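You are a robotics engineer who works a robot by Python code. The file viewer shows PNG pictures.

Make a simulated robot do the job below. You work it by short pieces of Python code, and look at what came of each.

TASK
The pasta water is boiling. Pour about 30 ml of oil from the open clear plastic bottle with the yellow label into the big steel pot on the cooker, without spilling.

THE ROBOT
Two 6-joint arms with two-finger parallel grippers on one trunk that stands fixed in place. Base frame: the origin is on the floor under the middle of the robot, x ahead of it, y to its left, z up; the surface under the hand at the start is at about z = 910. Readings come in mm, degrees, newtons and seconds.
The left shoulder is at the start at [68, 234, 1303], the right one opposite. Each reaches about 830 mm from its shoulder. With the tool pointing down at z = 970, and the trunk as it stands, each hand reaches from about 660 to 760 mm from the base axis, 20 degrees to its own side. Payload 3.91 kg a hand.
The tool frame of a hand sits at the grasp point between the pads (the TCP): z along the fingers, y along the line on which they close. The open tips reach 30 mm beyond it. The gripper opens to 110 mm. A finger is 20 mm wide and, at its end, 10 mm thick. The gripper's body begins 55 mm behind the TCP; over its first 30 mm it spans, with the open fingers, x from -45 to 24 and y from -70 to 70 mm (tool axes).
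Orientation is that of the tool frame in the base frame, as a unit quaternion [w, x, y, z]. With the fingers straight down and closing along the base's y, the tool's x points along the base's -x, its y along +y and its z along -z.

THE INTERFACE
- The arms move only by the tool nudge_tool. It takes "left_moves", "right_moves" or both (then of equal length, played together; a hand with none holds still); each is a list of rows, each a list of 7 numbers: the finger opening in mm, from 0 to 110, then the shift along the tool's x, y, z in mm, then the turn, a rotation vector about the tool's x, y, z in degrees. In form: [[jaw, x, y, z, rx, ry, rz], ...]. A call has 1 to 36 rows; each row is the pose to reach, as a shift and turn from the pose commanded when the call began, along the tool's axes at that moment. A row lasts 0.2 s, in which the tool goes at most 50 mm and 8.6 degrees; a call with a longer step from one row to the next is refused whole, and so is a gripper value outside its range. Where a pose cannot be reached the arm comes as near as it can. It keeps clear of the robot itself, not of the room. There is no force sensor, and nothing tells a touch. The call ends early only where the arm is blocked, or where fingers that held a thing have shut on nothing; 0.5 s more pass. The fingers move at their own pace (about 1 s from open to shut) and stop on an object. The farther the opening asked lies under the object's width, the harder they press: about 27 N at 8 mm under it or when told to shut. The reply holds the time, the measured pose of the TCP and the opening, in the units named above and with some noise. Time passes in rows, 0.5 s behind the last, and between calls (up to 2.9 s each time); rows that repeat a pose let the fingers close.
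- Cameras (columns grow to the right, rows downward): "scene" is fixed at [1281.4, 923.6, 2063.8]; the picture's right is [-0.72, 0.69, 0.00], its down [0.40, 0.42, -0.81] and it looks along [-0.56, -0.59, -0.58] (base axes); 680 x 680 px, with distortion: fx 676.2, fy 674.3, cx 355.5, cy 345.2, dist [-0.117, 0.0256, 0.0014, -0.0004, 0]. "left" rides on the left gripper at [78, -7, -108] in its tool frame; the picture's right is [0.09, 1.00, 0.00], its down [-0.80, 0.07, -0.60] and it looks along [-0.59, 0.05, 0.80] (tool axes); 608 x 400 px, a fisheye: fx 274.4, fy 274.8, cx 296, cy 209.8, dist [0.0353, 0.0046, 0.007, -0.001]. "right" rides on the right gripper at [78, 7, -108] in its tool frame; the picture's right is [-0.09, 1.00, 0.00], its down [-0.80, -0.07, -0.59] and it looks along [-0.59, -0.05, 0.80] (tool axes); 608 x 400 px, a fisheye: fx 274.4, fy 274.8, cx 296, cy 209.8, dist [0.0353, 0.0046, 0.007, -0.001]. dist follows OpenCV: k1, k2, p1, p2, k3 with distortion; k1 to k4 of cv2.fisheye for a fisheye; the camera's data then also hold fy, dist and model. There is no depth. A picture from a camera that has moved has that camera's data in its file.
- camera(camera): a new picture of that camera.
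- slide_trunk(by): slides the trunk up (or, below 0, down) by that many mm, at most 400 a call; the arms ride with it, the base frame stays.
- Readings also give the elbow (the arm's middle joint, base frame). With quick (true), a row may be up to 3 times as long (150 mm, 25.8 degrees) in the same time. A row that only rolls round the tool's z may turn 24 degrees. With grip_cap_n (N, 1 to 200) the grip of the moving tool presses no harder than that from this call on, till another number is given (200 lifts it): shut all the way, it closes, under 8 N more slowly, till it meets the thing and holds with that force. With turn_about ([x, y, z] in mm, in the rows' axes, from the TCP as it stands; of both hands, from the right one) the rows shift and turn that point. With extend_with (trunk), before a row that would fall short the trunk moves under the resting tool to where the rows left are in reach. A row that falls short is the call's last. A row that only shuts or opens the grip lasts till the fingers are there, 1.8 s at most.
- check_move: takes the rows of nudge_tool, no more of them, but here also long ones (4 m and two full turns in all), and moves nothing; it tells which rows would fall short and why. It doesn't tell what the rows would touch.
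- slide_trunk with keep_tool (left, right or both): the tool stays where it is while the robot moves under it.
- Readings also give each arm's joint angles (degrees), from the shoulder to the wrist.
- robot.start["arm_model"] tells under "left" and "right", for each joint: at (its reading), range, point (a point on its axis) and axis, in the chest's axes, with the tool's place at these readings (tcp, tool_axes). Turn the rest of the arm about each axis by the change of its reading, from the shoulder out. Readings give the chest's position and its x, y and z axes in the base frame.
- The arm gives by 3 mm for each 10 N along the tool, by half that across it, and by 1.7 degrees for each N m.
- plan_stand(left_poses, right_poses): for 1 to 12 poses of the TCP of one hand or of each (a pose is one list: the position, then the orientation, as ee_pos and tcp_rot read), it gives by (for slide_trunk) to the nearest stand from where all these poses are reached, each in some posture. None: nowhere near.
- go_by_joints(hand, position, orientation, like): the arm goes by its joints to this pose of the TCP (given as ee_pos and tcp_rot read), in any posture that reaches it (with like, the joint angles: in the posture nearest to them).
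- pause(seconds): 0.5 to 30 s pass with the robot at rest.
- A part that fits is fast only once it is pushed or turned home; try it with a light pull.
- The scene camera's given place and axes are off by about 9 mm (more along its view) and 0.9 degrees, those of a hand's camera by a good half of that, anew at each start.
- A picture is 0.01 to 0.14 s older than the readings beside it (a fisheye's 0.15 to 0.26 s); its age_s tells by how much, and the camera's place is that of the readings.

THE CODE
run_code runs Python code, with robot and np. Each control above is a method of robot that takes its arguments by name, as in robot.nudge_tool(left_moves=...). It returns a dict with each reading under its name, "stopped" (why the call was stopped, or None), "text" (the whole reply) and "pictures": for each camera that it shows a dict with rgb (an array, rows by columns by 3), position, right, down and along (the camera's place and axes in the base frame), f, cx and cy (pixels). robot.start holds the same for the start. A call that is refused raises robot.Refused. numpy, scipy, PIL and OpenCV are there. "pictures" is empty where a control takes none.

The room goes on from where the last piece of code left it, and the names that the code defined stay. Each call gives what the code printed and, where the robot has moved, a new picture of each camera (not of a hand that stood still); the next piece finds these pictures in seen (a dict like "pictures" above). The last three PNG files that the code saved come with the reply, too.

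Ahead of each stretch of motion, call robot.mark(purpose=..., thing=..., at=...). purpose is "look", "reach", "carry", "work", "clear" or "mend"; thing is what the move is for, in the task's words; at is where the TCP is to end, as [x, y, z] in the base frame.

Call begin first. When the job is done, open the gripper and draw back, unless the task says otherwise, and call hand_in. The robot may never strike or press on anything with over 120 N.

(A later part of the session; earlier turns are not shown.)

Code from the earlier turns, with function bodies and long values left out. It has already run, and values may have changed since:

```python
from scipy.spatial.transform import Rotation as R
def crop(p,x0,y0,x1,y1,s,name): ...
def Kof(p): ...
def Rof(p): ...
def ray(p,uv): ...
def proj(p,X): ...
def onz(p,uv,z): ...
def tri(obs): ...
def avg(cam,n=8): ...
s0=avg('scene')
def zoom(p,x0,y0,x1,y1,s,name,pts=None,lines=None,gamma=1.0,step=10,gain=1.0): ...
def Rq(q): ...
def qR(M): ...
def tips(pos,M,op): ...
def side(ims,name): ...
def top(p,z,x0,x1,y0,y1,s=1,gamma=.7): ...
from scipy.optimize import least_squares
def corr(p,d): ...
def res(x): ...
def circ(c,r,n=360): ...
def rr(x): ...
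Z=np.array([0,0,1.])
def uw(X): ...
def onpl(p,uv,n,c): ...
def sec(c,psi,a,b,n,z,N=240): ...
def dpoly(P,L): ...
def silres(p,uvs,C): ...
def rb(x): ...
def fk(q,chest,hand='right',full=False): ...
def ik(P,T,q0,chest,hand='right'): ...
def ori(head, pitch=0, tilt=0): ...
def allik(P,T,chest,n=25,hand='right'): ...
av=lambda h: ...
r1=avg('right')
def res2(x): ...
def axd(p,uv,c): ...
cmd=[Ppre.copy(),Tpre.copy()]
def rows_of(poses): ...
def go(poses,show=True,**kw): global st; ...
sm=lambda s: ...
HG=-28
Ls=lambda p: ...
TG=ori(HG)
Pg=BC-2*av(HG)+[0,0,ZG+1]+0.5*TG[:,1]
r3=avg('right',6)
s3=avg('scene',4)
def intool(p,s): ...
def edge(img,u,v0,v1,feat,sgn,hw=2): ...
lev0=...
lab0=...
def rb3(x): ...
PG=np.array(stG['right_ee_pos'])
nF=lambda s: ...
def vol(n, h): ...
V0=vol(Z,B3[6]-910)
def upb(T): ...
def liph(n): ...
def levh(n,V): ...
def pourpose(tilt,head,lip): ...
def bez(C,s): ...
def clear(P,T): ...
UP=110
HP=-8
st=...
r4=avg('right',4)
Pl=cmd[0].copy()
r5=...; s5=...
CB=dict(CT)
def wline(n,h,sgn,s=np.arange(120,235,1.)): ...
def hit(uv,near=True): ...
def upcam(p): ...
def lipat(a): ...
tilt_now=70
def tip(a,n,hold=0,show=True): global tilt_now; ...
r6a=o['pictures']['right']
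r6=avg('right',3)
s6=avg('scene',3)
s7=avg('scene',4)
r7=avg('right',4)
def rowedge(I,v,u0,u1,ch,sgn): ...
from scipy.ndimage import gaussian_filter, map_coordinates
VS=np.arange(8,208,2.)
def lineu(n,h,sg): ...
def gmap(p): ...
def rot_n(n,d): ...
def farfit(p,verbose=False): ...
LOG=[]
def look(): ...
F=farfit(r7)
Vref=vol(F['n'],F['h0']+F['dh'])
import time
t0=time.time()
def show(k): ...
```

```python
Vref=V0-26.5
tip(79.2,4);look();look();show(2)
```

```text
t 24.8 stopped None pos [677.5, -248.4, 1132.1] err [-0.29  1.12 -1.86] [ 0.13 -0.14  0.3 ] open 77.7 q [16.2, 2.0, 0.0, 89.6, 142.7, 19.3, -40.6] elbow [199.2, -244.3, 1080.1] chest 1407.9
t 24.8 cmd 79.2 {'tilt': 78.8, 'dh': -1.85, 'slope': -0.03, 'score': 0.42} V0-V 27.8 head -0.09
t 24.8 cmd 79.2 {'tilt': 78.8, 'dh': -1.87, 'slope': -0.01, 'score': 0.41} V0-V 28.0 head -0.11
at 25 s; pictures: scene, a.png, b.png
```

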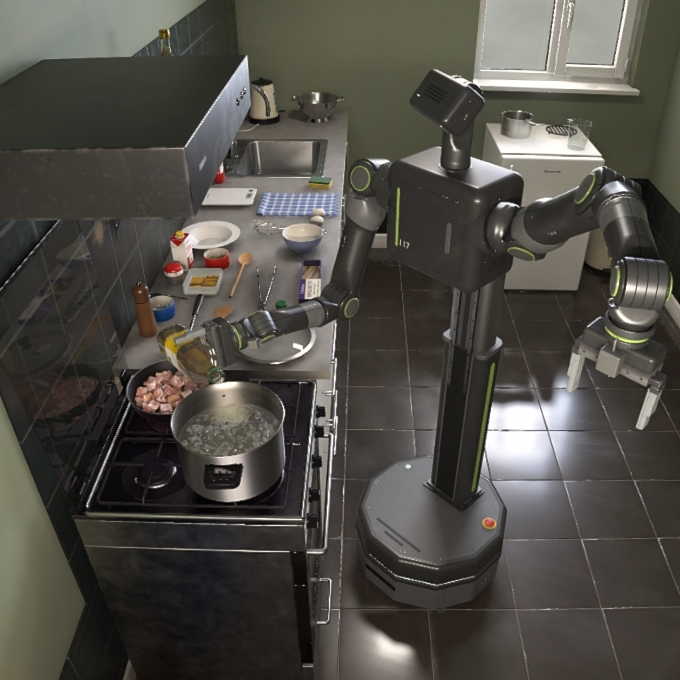

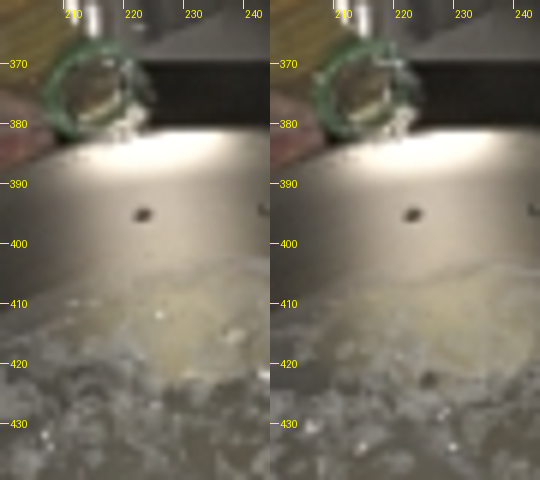

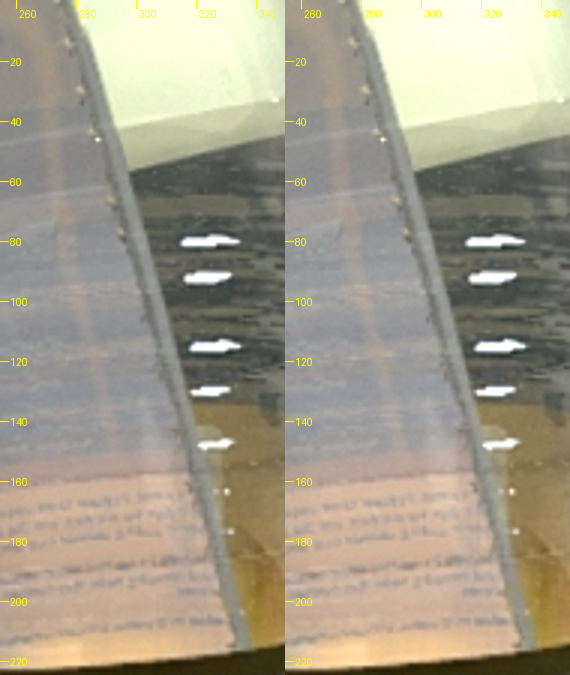

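```python
def farfit(p,nof=-.45):
    n=upcam(p);h0=levh(n,V0);G=gmap(p);Gs=np.sqrt(np.minimum(G,.35));L=[]
    for sg,o in((1,0),(-1,nof)):
        u0=lineu(n,h0+o,sg);du=(u0-lineu(n,h0+o-3,sg))/3
        X=wline(n,h0-2,sg,np.arange(70,232,3.) if sg>0 else np.arange(126,216,3.));L.append((u0,du,np.interp(VS,proj(CB,X)[::-1,1],X[::-1,2])))
    both=lambda a,b:np.array([u0+du*(a+np.radians(b)*(sv-125)) for u0,du,sv in L])
    sil=lambda a,b:both(a,b).max(0)
    sc_,a,b=max((map_coordinates(Gs,[VS,sil(a,b)],order=1).mean(),a,b) for a in np.arange(-9,2,.15) for b in np.arange(-2,2,.2))
    uc=sil(a,b);off=np.arange(-2,2.01,.1);Wt=np.array([map_coordinates(G,[VS,uc+o],order=1) for o in off])**3
    ue=uc+(Wt*off[:,None]).sum(0)/Wt.sum(0)
    g=least_squares(lambda x:ue-sil(*x),[a,b],loss='cauchy',f_scale=.25)
    return dict(tilt=np.degrees(np.arccos(n[2])),dh=g.x[0],slope=g.x[1],score=sc_,ue=ue,n=n,h0=h0,sil=sil(*g.x),nearfrac=(both(*g.x).argmax(0)).mean())
for p in[r7]+[e['r'] for e in LOG]:
    F=farfit(p);print([round(float(F[k]),2) for k in('tilt','dh','slope','score','nearfrac')],round(V0-vol(F['n'],F['h0']+F['dh']),1))
tip(80.0,3);look();look();show(2)
```

```text
[76.73, -2.04, -0.0, 0.43, 0.0] 27.4
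[77.35, -1.85, -0.15, 0.43, 0.0] 25.7
[77.35, -1.86, -0.15, 0.43, 0.0] 25.7
[78.8, -1.9, 0.04, 0.42, 0.0] 28.6
[78.8, -1.91, 0.04, 0.41, 0.0] 28.7
t 26.3 stopped None pos [677.8, -247.8, 1134.9] err [ 0.04  1.96 -1.3 ] [-0.02 -0.17 -0.23] open 77.7 q [16.2, 2.0, 0.0, 90.0, 143.2, 19.7, -42.6] elbow [199.2, -244.3, 1080.1] chest 1407.9
t 26.3 cmd 80.0 {'tilt': 80.01, 'dh': -1.75, 'slope': -0.03, 'score': 0.42} V0-V 27.7 head 2.96
t 26.3 cmd 80.0 {'tilt': 80.01, 'dh': -1.84, 'slope': -0.01, 'score': 0.42} V0-V 29.1 head 2.89
at 28 s; pictures: scene, a.png, b.png
```

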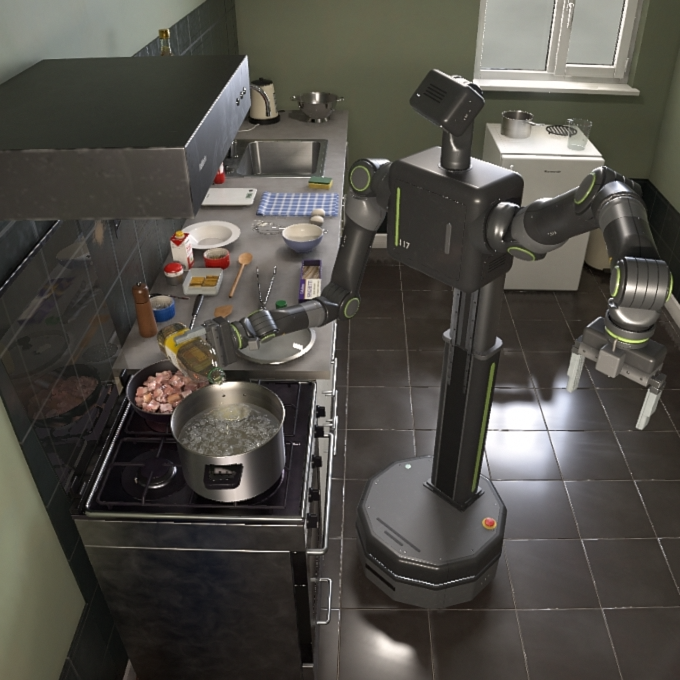

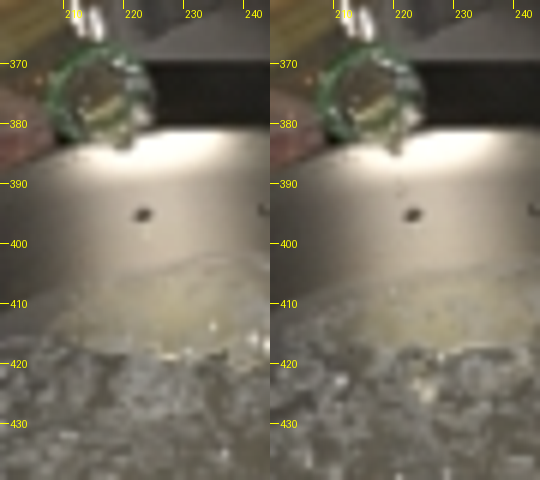

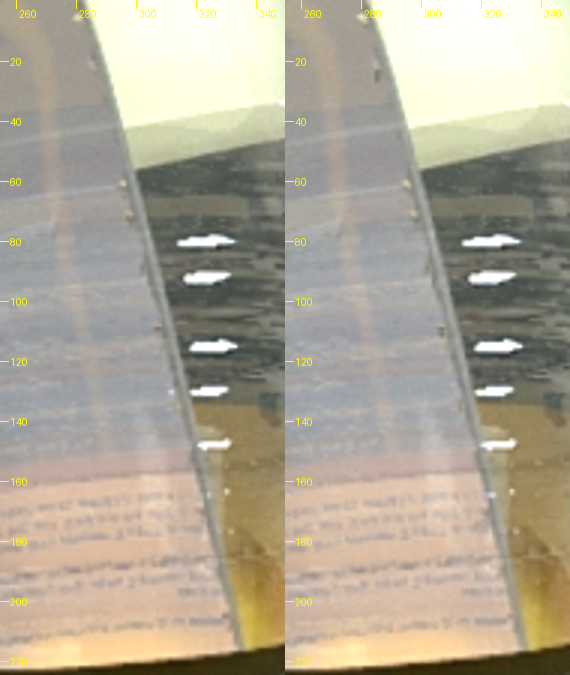

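```python
Vref=V0-27.7
def gauge():
    r=robot.camera(camera='right')['pictures']['right'];F=farfit(r);n=F['n'];V=vol(n,F['h0']+F['dh'])
    GL.append(dict(t=st['time'],r=r,F=F,out=Vref-V))
    print('t',st['time'],{k:round(float(F[k]),2) for k in('tilt','dh','slope','score','nearfrac')},'out',round(Vref-V,1),'head',round(F['h0']+F['dh']-liph(n),2))
    return GL[-1]
GL=[];SP=[]
try:
    tip(80.7,2);t_start=st['time'];w0=time.time()
    for k in range(12):
        e=gauge()
        if e['F']['score']<.33 or abs(e['F']['slope'])>1:print('gauge unsure');break
        Q=4. if len(GL)<2 else max(.5,(e['out']-GL[max(0,len(GL)-3)]['out'])/(e['t']-GL[max(0,len(GL)-3)]['t']))
        left=(30-e['out'])/Q-1.1
        if left<.4 or st['time']-t_start>16 or time.time()-w0>100:break
        if left<1.6:
            st=robot.pause(seconds=float(max(.5,left-.35)));break
        if k==1 and left>3:SP.append(robot.camera(camera='scene')['pictures']['scene'])
        st=robot.pause(seconds=float(np.clip(left/3,.5,1.5)) if k else .5)
finally:
    tip(77,3)
gauge();SP.append(robot.camera(camera='scene')['pictures']['scene']);gauge()
side([zoom(s,180,350,270,450,7,None,gamma=.9) for s in SP],'a.png')
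side([zoom(e['r'],270,0,345,225,2.6,None,gamma=1,gain=1.8,step=20,pts=np.c_[e['F']['sil'],VS][::10]) for e in GL],'b.png')
```

```text
t 32.8 stopped None pos [677.3, -250.1, 1136.7] err [-0.43 -0.16 -1.46] [-0.01 -0.22 -0.16] open 77.7 q [16.4, 2.2, 0.0, 90.3, 144.1, 20.1, -44.0] elbow [198.6, -243.2, 1084.0] chest 1407.9
t 32.8 {'tilt': 80.74, 'dh': -1.95, 'slope': 0.02, 'score': 0.42, 'nearfrac': 0.0} out 3.9 head 4.61
t 34.2 {'tilt': 80.71, 'dh': -2.51, 'slope': -0.15, 'score': 0.41, 'nearfrac': 0.0} out 13.0 head 3.99
t 37.4 stopped None pos [678.7, -248.2, 1130.8] err [ 0.79  0.52 -2.34] [ 0.08 -0.21  0.  ] open 77.7 q [16.3, 2.0, 0.0, 89.5, 142.7, 19.5, -38.6] elbow [199.6, -242.7, 1078.9] chest 1407.9
t 37.4 {'tilt': 76.85, 'dh': -3.68, 'slope': -0.08, 'score': 0.41, 'nearfrac': 0.0} out 22.7 head -6.54
t 37.4 {'tilt': 76.86, 'dh': -3.49, 'slope': -0.06, 'score': 0.41, 'nearfrac': 0.0} out 20.1 head -6.32
at 38 s; pictures: scene, right, a.png, b.png
```

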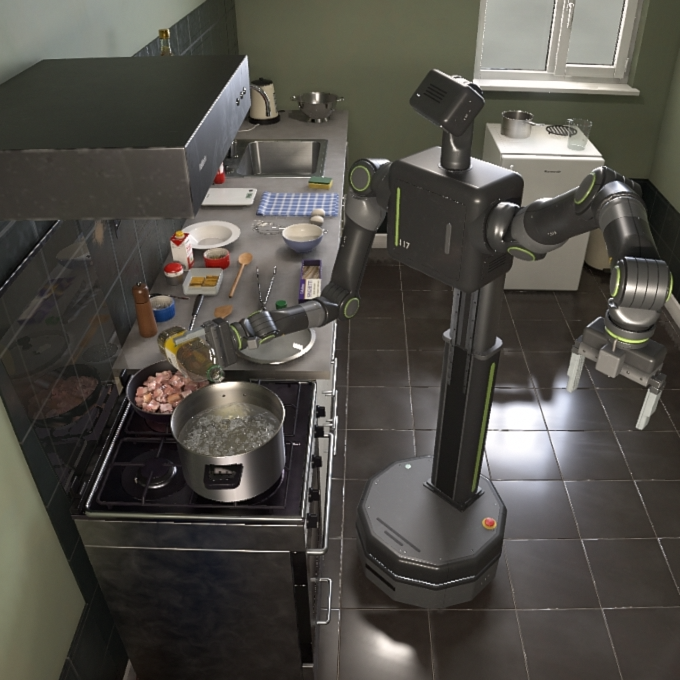

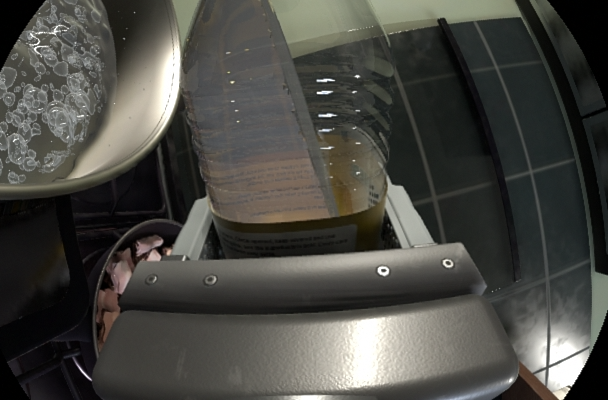

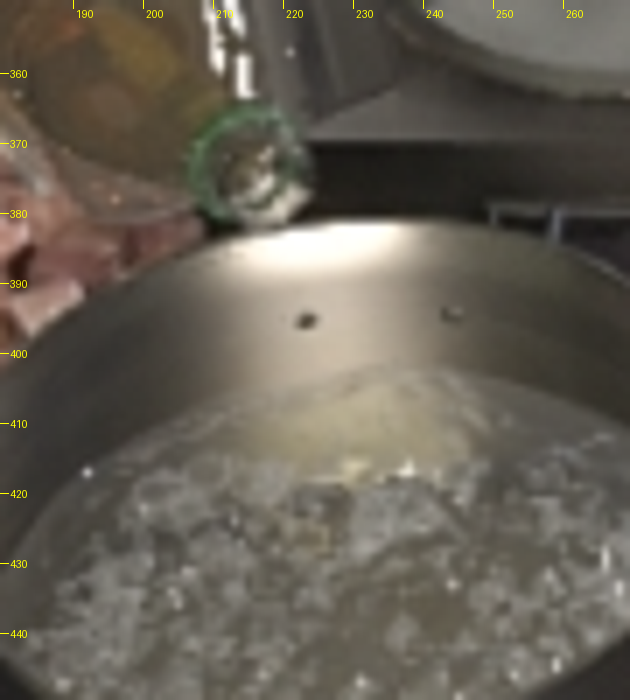

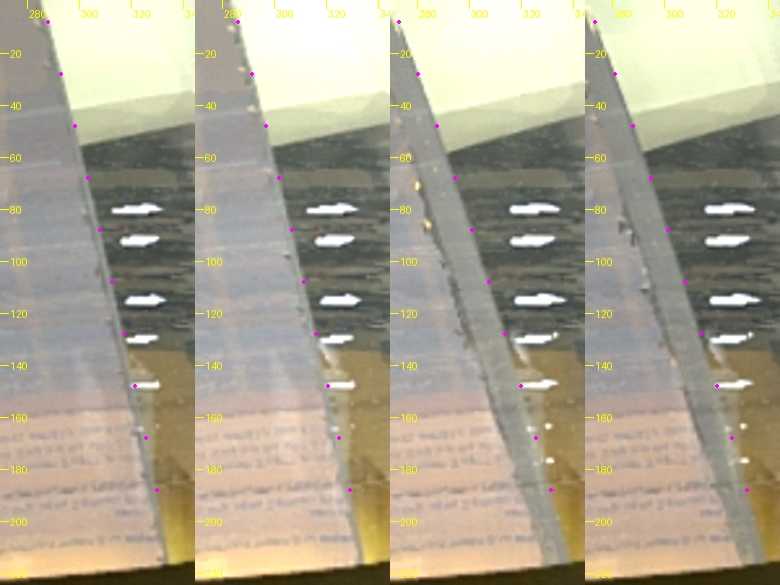

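```python
r8=avg('right',2)
def nearprof(p,F):
    n,h0=F['n'],F['h0'];u0=lineu(n,h0,-1);du=(u0-lineu(n,h0-3,-1))/3;off=np.arange(F['dh']-2.8,F['dh']+1.2,.05)
    I=gaussian_filter(p['rgb'].astype(float).mean(2),.5)
    Pf=np.array([map_coordinates(I,[VS,u0+du*o],order=1) for o in off]).reshape(len(off),10,10).mean(2)
    return off[np.argmin(np.gradient(Pf,axis=0),0)]
def farprof(F):
    u0=lineu(F['n'],F['h0'],1);du=(u0-lineu(F['n'],F['h0']-3,1))/3
    return np.median(((F['ue']-u0)/du).reshape(10,10),1)
for nm,p in dict(r7=r7,a=LOG[0]['r'],g2=GL[2]['r'],g3=GL[3]['r'],r8=r8).items():
    F=farfit(p);print(nm,round(F['dh'],2),round(Vref-vol(F['n'],F['h0']+F['dh']),1));print('  far ',farprof(F));print('  near',nearprof(p,F))
for p in(r3,r5,r7,r8):
    I=p['rgb'];print(np.mean([rowedge(I,v,350,362,[0,0,1],-1) for v in range(229,246)]).round(2),np.median([edge(I,u,int(v)-4,int(v)+6,lambda a:a[:,2],-1)-v for u,v in lab0]).round(2))
side([zoom(p,250,0,360,230,4.5,None,gamma=1,gain=1.9,step=20) for p in (r7,GL[2]['r'],r8)],'c.png')
side([zoom(p,0,0,190,240,4,None,gamma=.8,step=20) for p in (r7,r8)],'b.png')
```

```text
r7 -2.04 -0.3
  far  [-2.06 -2.04 -1.88 -1.97 -2.02 -2.14 -2.23 -1.92 -1.91 -2.02]
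  near [-2.24 -2.39 -2.34 -2.49 -2.54 -2.69 -2.69 -2.69 -2.54 -2.59]
a -1.85 -2.0
  far  [-2.04 -1.98 -1.85 -2.01 -2.02 -2.   -1.92 -1.57 -1.64 -1.69]
  near [-2.1  -3.45 -2.2  -2.3  -2.4  -2.35 -2.45 -2.5  -2.25 -2.3 ]
g2 -3.68 22.7
  far  [-3.7  -3.76 -3.73 -3.86 -3.81 -3.73 -3.73 -3.67 -3.44 -3.58]
  near [-4.08 -3.73 -3.83 -3.93 -4.28 -4.38 -4.13 -4.18 -4.08 -3.78]
g3 -3.49 20.1
  far  [-3.55 -3.44 -3.43 -3.61 -3.6  -3.77 -3.62 -3.56 -3.26 -3.37]
  near [-3.34 -3.39 -3.54 -3.74 -3.54 -4.19 -3.89 -3.94 -3.94 -3.54]
r8 -3.49 20.2
  far  [-3.55 -3.44 -3.42 -3.62 -3.6  -3.77 -3.58 -3.59 -3.26 -3.37]
  near [-3.34 -3.39 -3.49 -3.74 -3.54 -4.19 -3.89 -3.94 -3.69 -3.49]
355.53 0.0
355.9 0.2
355.87 0.22
355.85 0.26
at 38 s; pictures: c.png, b.png
```

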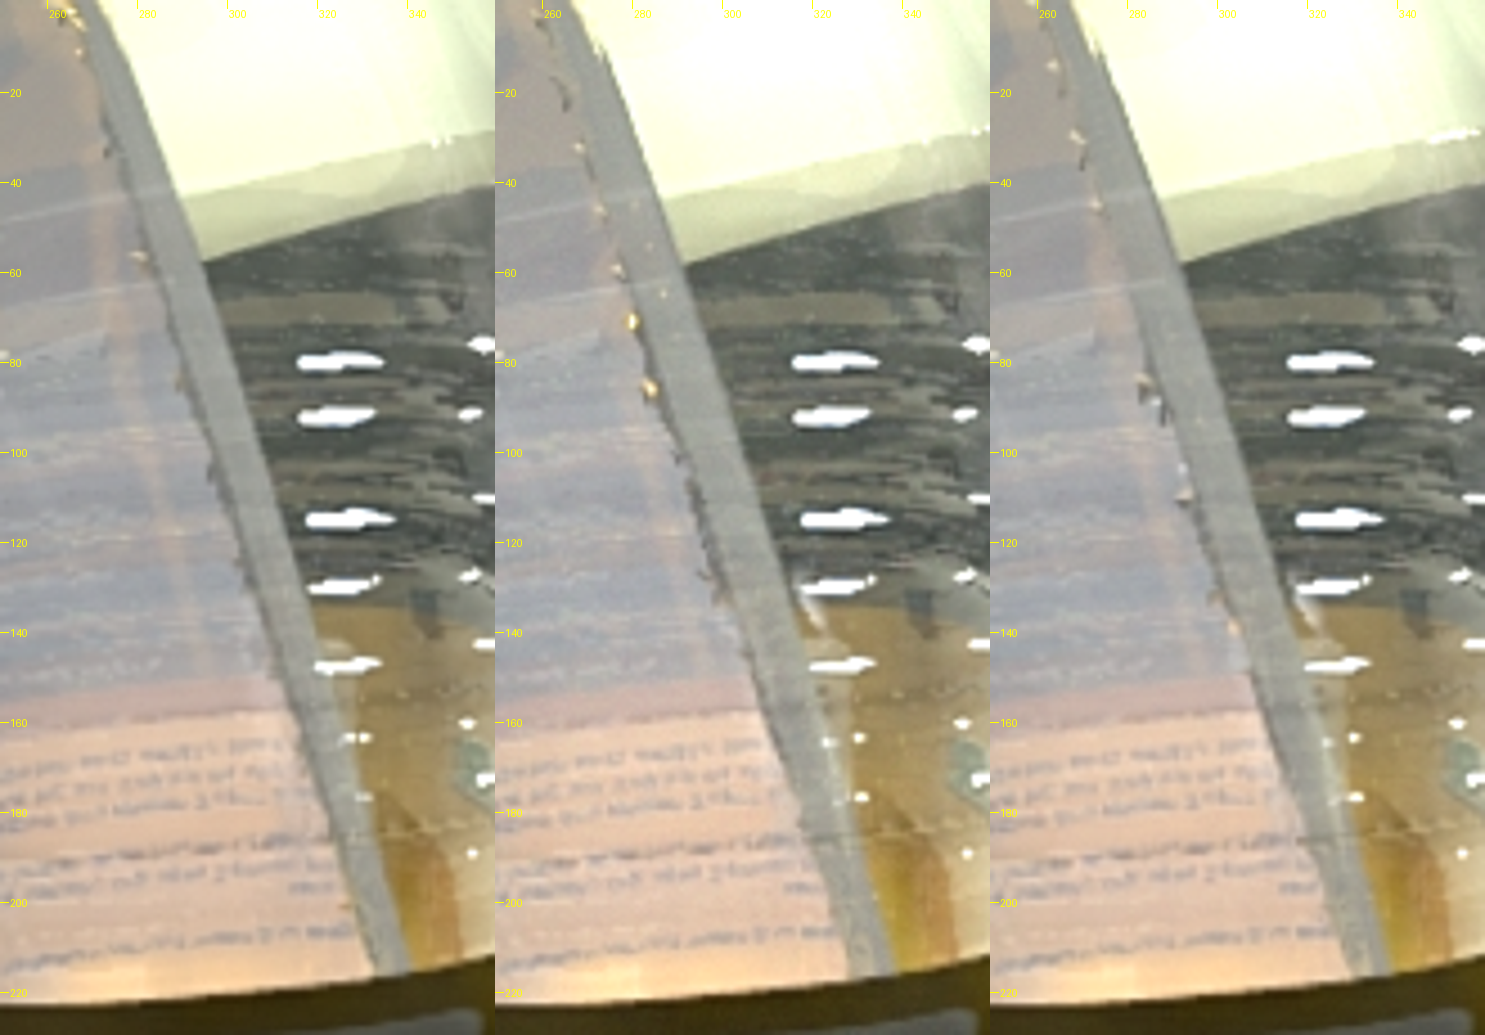

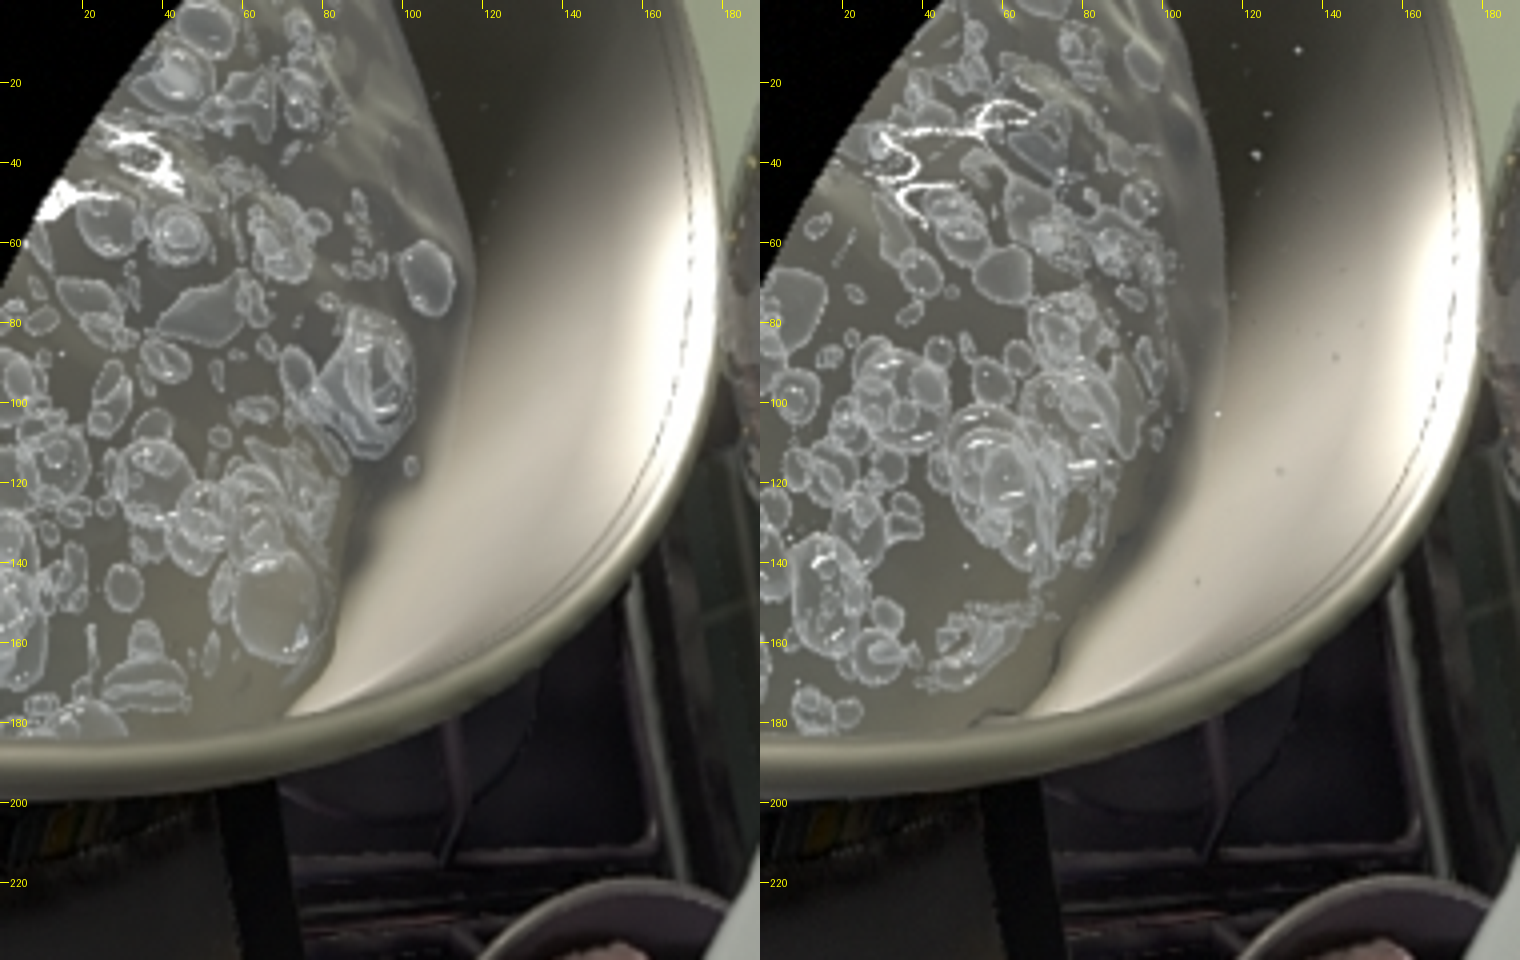

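```python
GL1=GL;GL=[];SP=[]
try:
    tip(81.0,5);t_start=st['time']
    for k in range(6):
        e=gauge()
        if e['F']['score']<.33 or abs(e['F']['slope'])>1:print('gauge unsure');break
        hd_=e['F']['h0']+e['F']['dh']-liph(e['F']['n']);Q=float(np.interp(hd_,[2.9,3.6,4.3,5.5],[1,2.8,5.5,10]))
        left=(30.5-max(e['out'],21))/Q-1.1
        if left<.4:break
        if k==0:SP.append(robot.camera(camera='scene')['pictures']['scene'])
        else:st=robot.pause(seconds=.5)
finally:
    tip(77,4)
SP.append(robot.camera(camera='scene')['pictures']['scene']);gauge();gauge()
for e in GL[-2:]:print('  far ',farprof(e['F']));print('  near',nearprof(e['r'],e['F']))
side([zoom(s,180,350,270,450,7,None,gamma=.9) for s in SP],'a.png')
side([zoom(e['r'],270,0,345,225,2.6,None,gamma=1,gain=1.8,step=20,pts=np.c_[e['F']['sil'],VS][::10]) for e in GL],'b.png')
```

```text
t 39.6 stopped None pos [677.9, -250.1, 1138.2] err [ 0.18 -0.09 -0.8 ] [-0.03 -0.11 -0.2 ] open 77.7 q [16.4, 2.3, 0.0, 90.5, 144.8, 20.1, -44.7] elbow [200.9, -243.0, 1078.6] chest 1407.9
t 39.6 {'tilt': 80.94, 'dh': -3.18, 'slope': -0.46, 'score': 0.39, 'nearfrac': 0.0} out 24.4 head 3.88
t 39.6 {'tilt': 80.93, 'dh': -3.43, 'slope': -0.07, 'score': 0.39, 'nearfrac': 0.0} out 28.6 head 3.6
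t 42.4 stopped None pos [677.9, -248.3, 1132.1] err [-0.01  0.42 -1.04] [ 0.31 -0.12 -0.13] open 77.7 q [16.3, 2.1, 0.0, 89.7, 143.6, 19.6, -39.6] elbow [202.3, -242.2, 1080.0] chest 1407.9
t 42.4 {'tilt': 76.84, 'dh': -4.36, 'slope': -0.36, 'score': 0.41, 'nearfrac': 0.0} out 32.5 head -7.24
t 42.4 {'tilt': 76.84, 'dh': -4.36, 'slope': -0.35, 'score': 0.41, 'nearfrac': 0.0} out 32.6 head -7.25
  far  [-4.72 -4.84 -4.6  -4.6  -4.65 -4.51 -4.59 -4.16 -3.87 -4.2 ]
  near [-4.81 -4.66 -4.71 -4.76 -4.61 -4.76 -4.51 -4.51 -4.56 -4.76]
  far  [-4.72 -4.84 -4.6  -4.6  -4.65 -4.51 -4.57 -4.16 -3.89 -4.17]
  near [-4.81 -4.61 -4.71 -4.76 -4.61 -4.76 -4.51 -4.51 -4.51 -4.76]
at 43 s; pictures: scene, a.png, b.png
```

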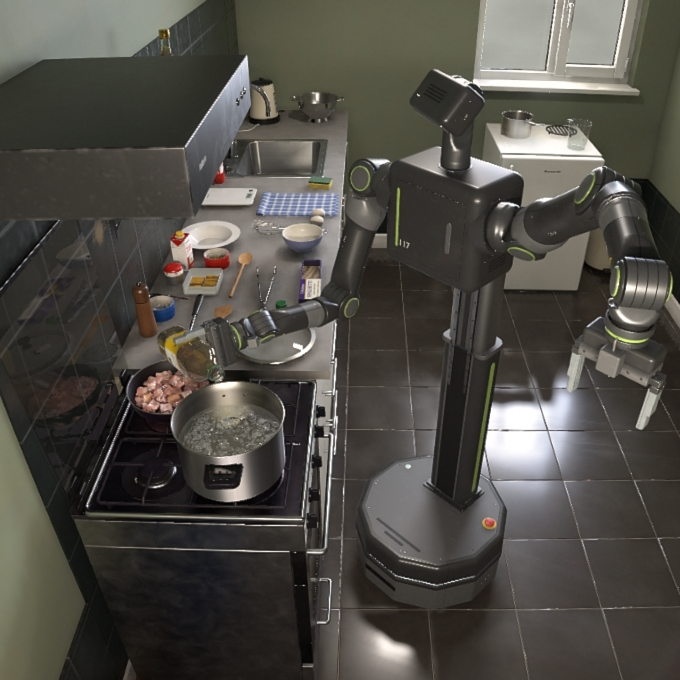

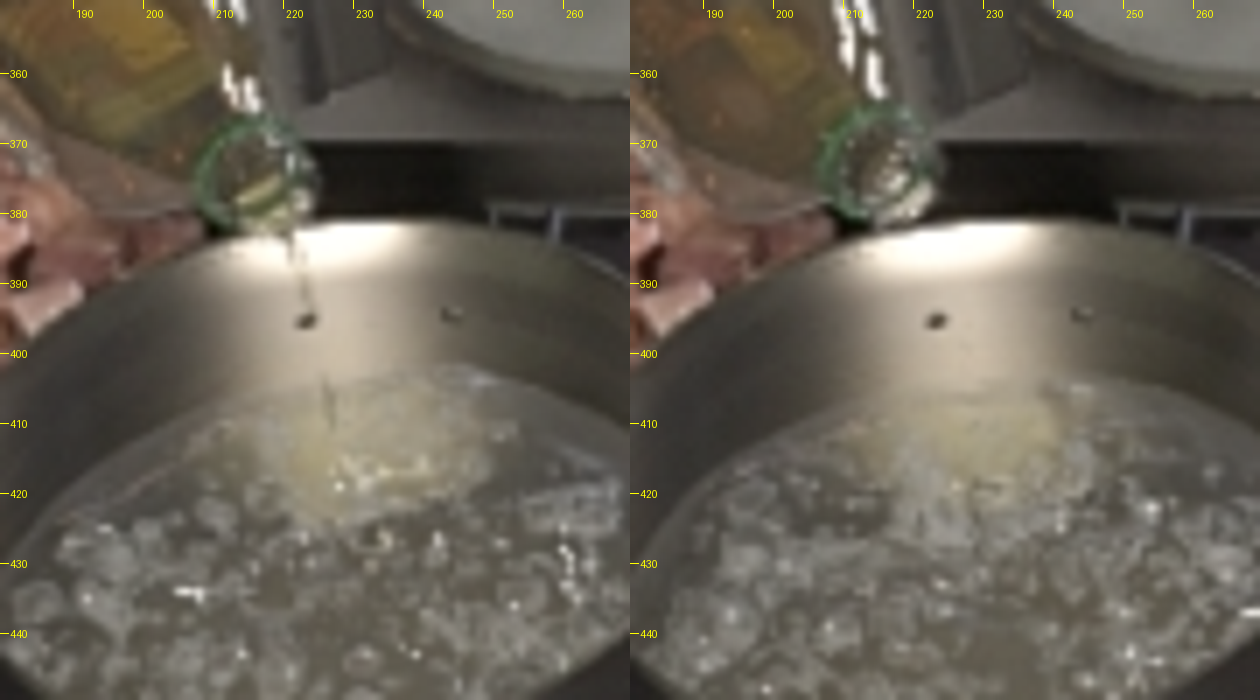

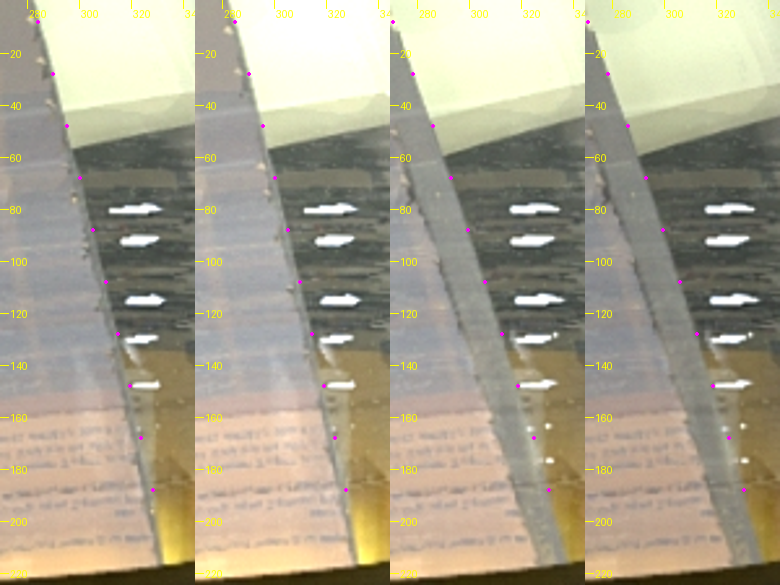

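```python
robot.mark(purpose='carry',thing='oil bottle back to its place on the counter',at=[float(v) for v in Pg])
Ps=cmd[0].copy();N=30;back=[]
for i in range(1,N+1):
    t=i/N;s=sm(np.clip((t-.14)/.86,0,1))
    P=bez([Ps,Ps+[-15,-150,25],Pl+[-8,90,0],Pl],s)+[0,0,6*np.sin(np.pi*min(1,t/.6))]
    back.append((0,P,ori(HP+(HG-HP)*s,0,77*(1-sm(min(1,t/.75))))))
cl=np.array([clear(P,T) for j,P,T in back]);print(cl.min(0))
ck=robot.check_move(right_moves=rows_of(back))['text'];print(ck)
if 'every row' in ck and cl[:,:3].min()>18:
    go(back);tilt_now=0
    r9=avg('right',3);st9=st
    def uplevel(p,dv):
        I=p['rgb'];pts=[(u,edge(I,u,int(v+dv)-7,int(v+dv)+8,lambda a:a[:,2],1)) for u,v in lev0[1:-1]]
        n=upcam(p);return pts,np.array([hit(q)@n/n[2] for q in pts])
    for p,dv in((r3,0),(r4,0),(r9,17)):
        pts,hh=uplevel(p,dv);print(hh,np.median(hh))
    side([zoom(r4,170,40,420,270,3,None,gamma=.7,step=20,pts=lev0+lab0),zoom(r9,170,40,420,270,3,None,gamma=.7,step=20,pts=lev0+lab0+pts)],'a.png')
```

```text
[  29.   30.   38. 1042.   12.]
every row is in reach
t 49.9 stopped None pos [637.3, -630.9, 1158.9] err [ 0.35 -0.13 -1.1 ] [-0.07 -0.1  -0.28] open 77.5 q [14.7, 44.8, 0.0, 70.8, 134.4, 18.0, 89.0] elbow [178.9, -481.0, 1174.6] chest 1407.9
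[168.21 168.31 166.86 168.47 168.37 168.33 168.28 168.31 168.33 168.39] 168.32052065508861
[168.5  168.35 167.06 168.38 168.12 168.11 168.14 168.12 168.09 168.04] 168.12007051795712
[164.41 163.22 162.88 162.69 162.05 161.89 161.77 163.09 161.52 161.18] 162.3703362926486
at 50 s; pictures: scene, right, a.png
```

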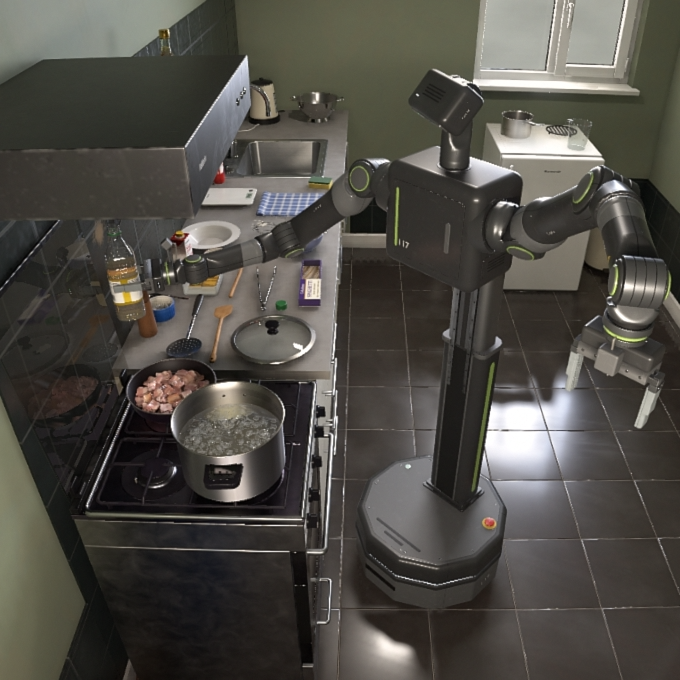

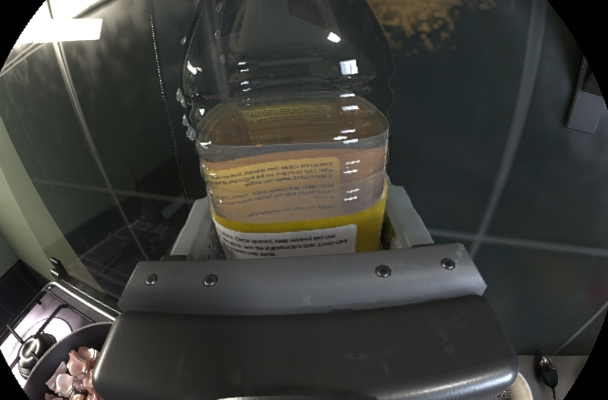

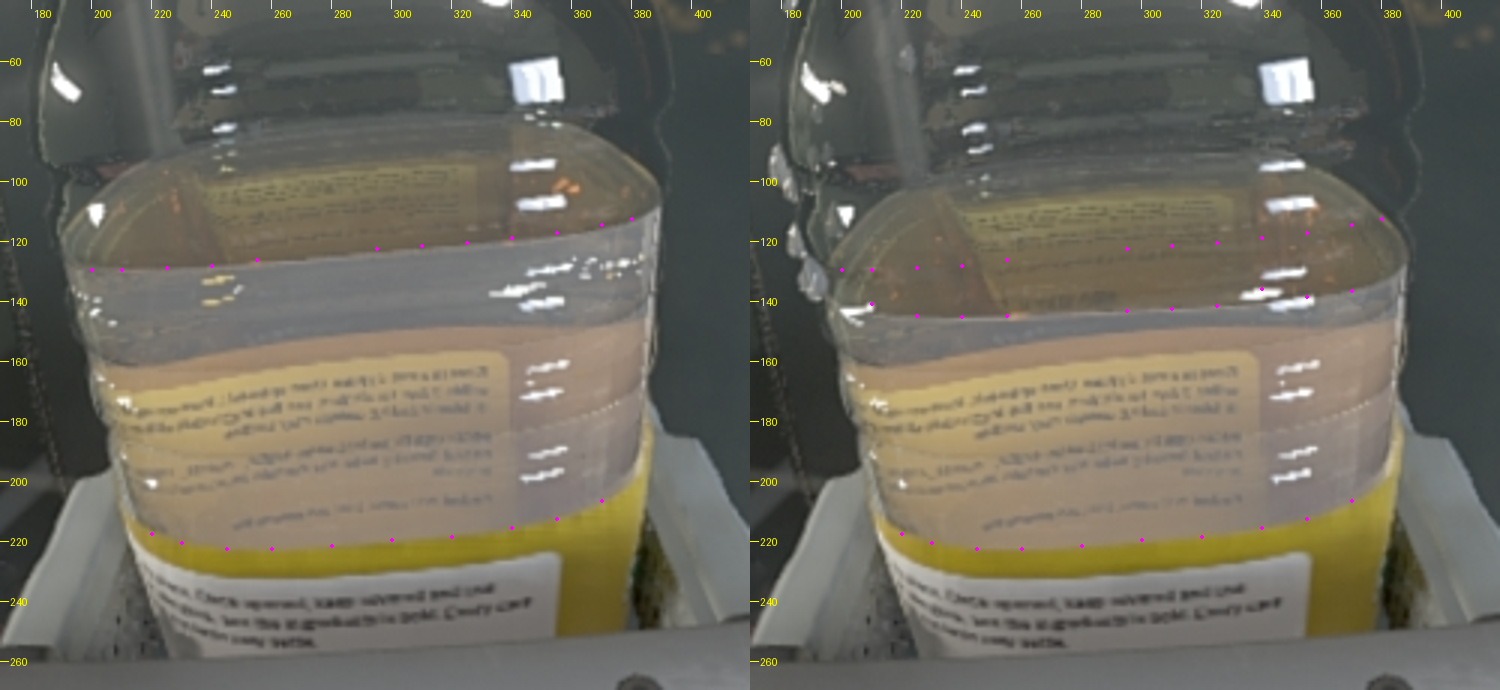

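```python
st=robot.slide_trunk(by=-UP);cmd[0]=cmd[0]-[0,0,UP];print(st['stopped'],st['right_ee_pos'],cmd[0],st['chest position'])
err=np.array(st['right_ee_pos'])-cmd[0]
if not st['stopped'] and np.abs(err).max()<5:
    Pa=cmd[0].copy();Pd=np.array([Pg[0]-3,Pg[1]+6,PG[2]-0.7-err[2]])
    go([(0,bez([Pa,Pd+[0,0,14],Pd],sm(i/6)),TG) for i in range(1,7)])
    r10=avg('right',2);s10=avg('scene',2)
    pts,hh=uplevel(r10,19);print(hh,np.median(hh))
    side([zoom(s3,90,250,200,380,6,None,gamma=.7),zoom(s10,90,250,200,380,6,None,gamma=.7)],'a.png')
    zoom(r10,160,0,420,270,3.5,'b.png',gamma=.7,step=20,pts=lev0+lab0+pts)
```

```text
None [636.6, -629.6, 1050.3] [ 636.95 -630.77 1050.  ] [5.0, -1.4, 1297.8]
t 53.5 stopped None pos [639.1, -637.1, 1021.3] err [-0.85  1.67  2.2 ] [ 0.34 -0.04 -0.18] open 77.5 q [16.5, 42.6, 0.0, 63.0, 113.8, 14.5, 107.8] elbow [189.6, -466.9, 1059.5] chest 1297.0
[162.23 161.31 161.21 161.36 161.36 161.32 161.44 162.59 161.54 161.64] 161.39976476992854
at 54 s; pictures: scene, right, left, a.png, b.png
```

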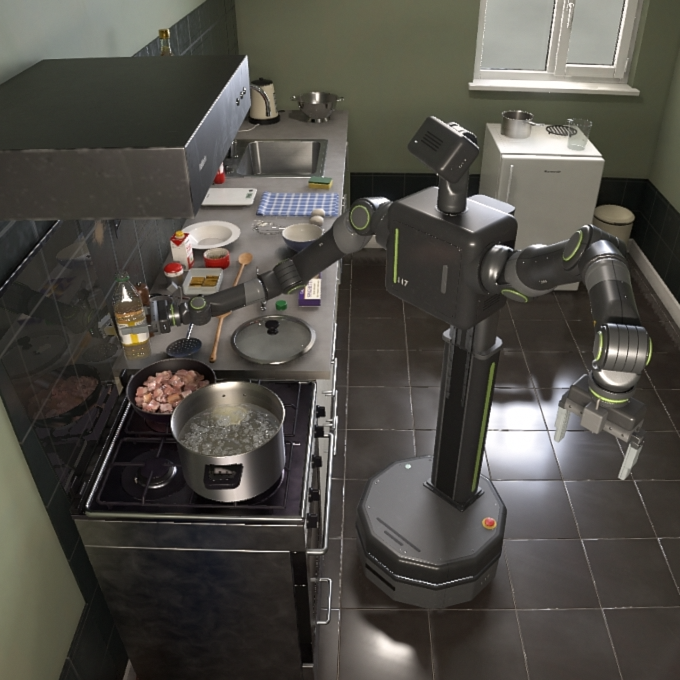

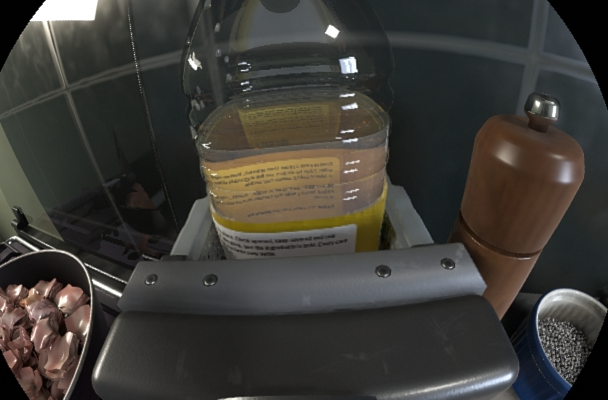

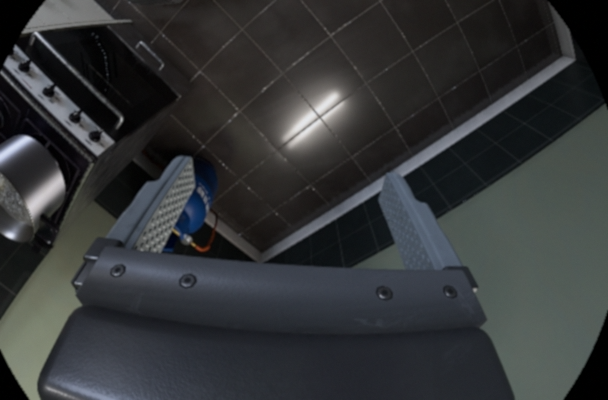

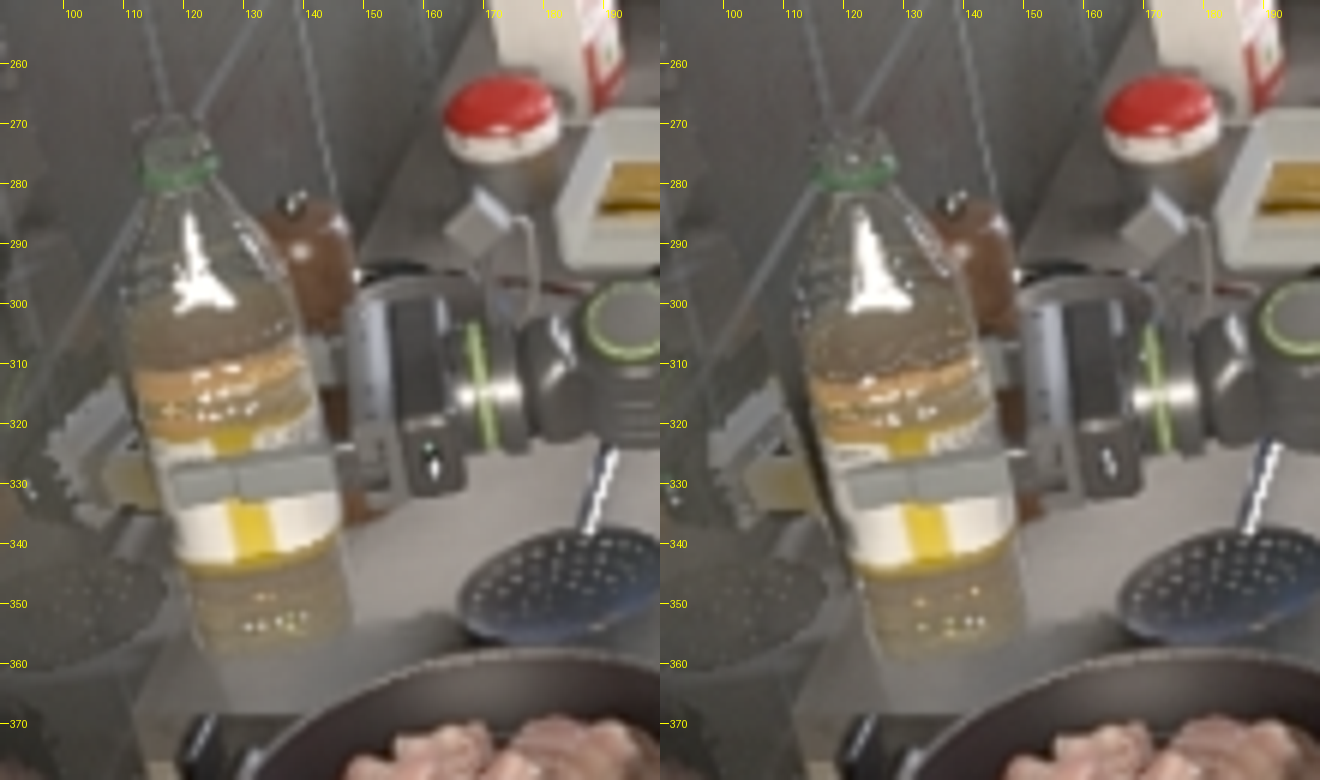

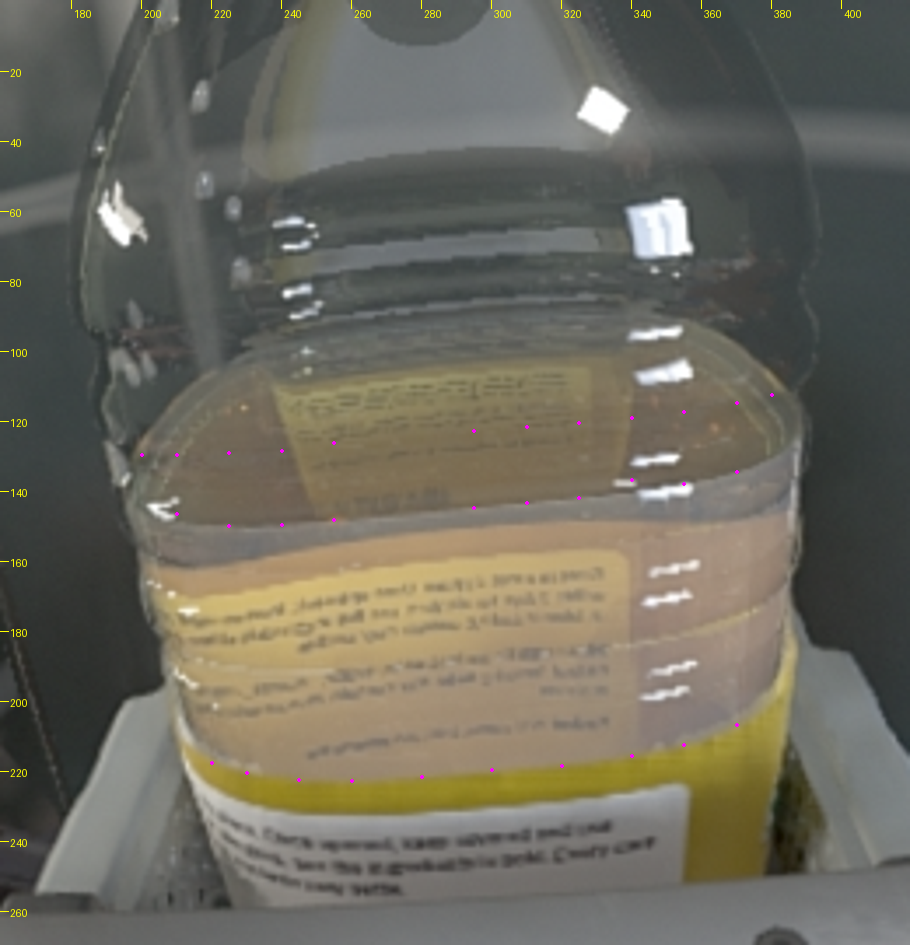

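```python
Pd=cmd[0].copy();Pout=Pd-175*av(HG)+[0,0,55]
robot.mark(purpose='clear',thing='oil bottle',at=[float(v) for v in Pout])
poses=[(95,Pd,TG)]+[(95,bez([Pd,Pd-100*av(HG)+[0,0,5],Pout],sm(i/10)),TG) for i in range(1,11)]
go(poses)
r11=avg('right',3);s11=avg('scene',3)
side([zoom(s0,90,250,340,530,3.2,None,gamma=.7,step=40),zoom(s11,90,250,340,530,3.2,None,gamma=.7,step=40)],'a.png')
side([zoom(r1,230,0,430,260,4,None,gamma=.7,step=20),zoom(r11,230,0,430,260,4,None,gamma=.7,step=20)],'b.png')
n=upcam(r10)
def ring(h,a=38.25):
    C=sec([0,0],0,a,a,3.2,0);C[:,2]=h-(C[:,0]*n[0]+C[:,1]*n[1])/n[2];return proj(CB,C)
zoom(r10,180,70,400,170,6,'c.png',gamma=.7,pts=ring(161.4)[::6])
```

```text
t 57.2 stopped None pos [486.1, -557.9, 1073.0] err [ 0.67 -1.29 -1.1 ] [-0.33 -0.04 -0.18] open 95.3 q [-13.9, 53.3, 0.0, 110.1, 140.2, 40.7, 91.8] elbow [33.0, -516.1, 1091.1] chest 1298.6
at 57 s; pictures: scene, right, a.png, b.png, c.png
```

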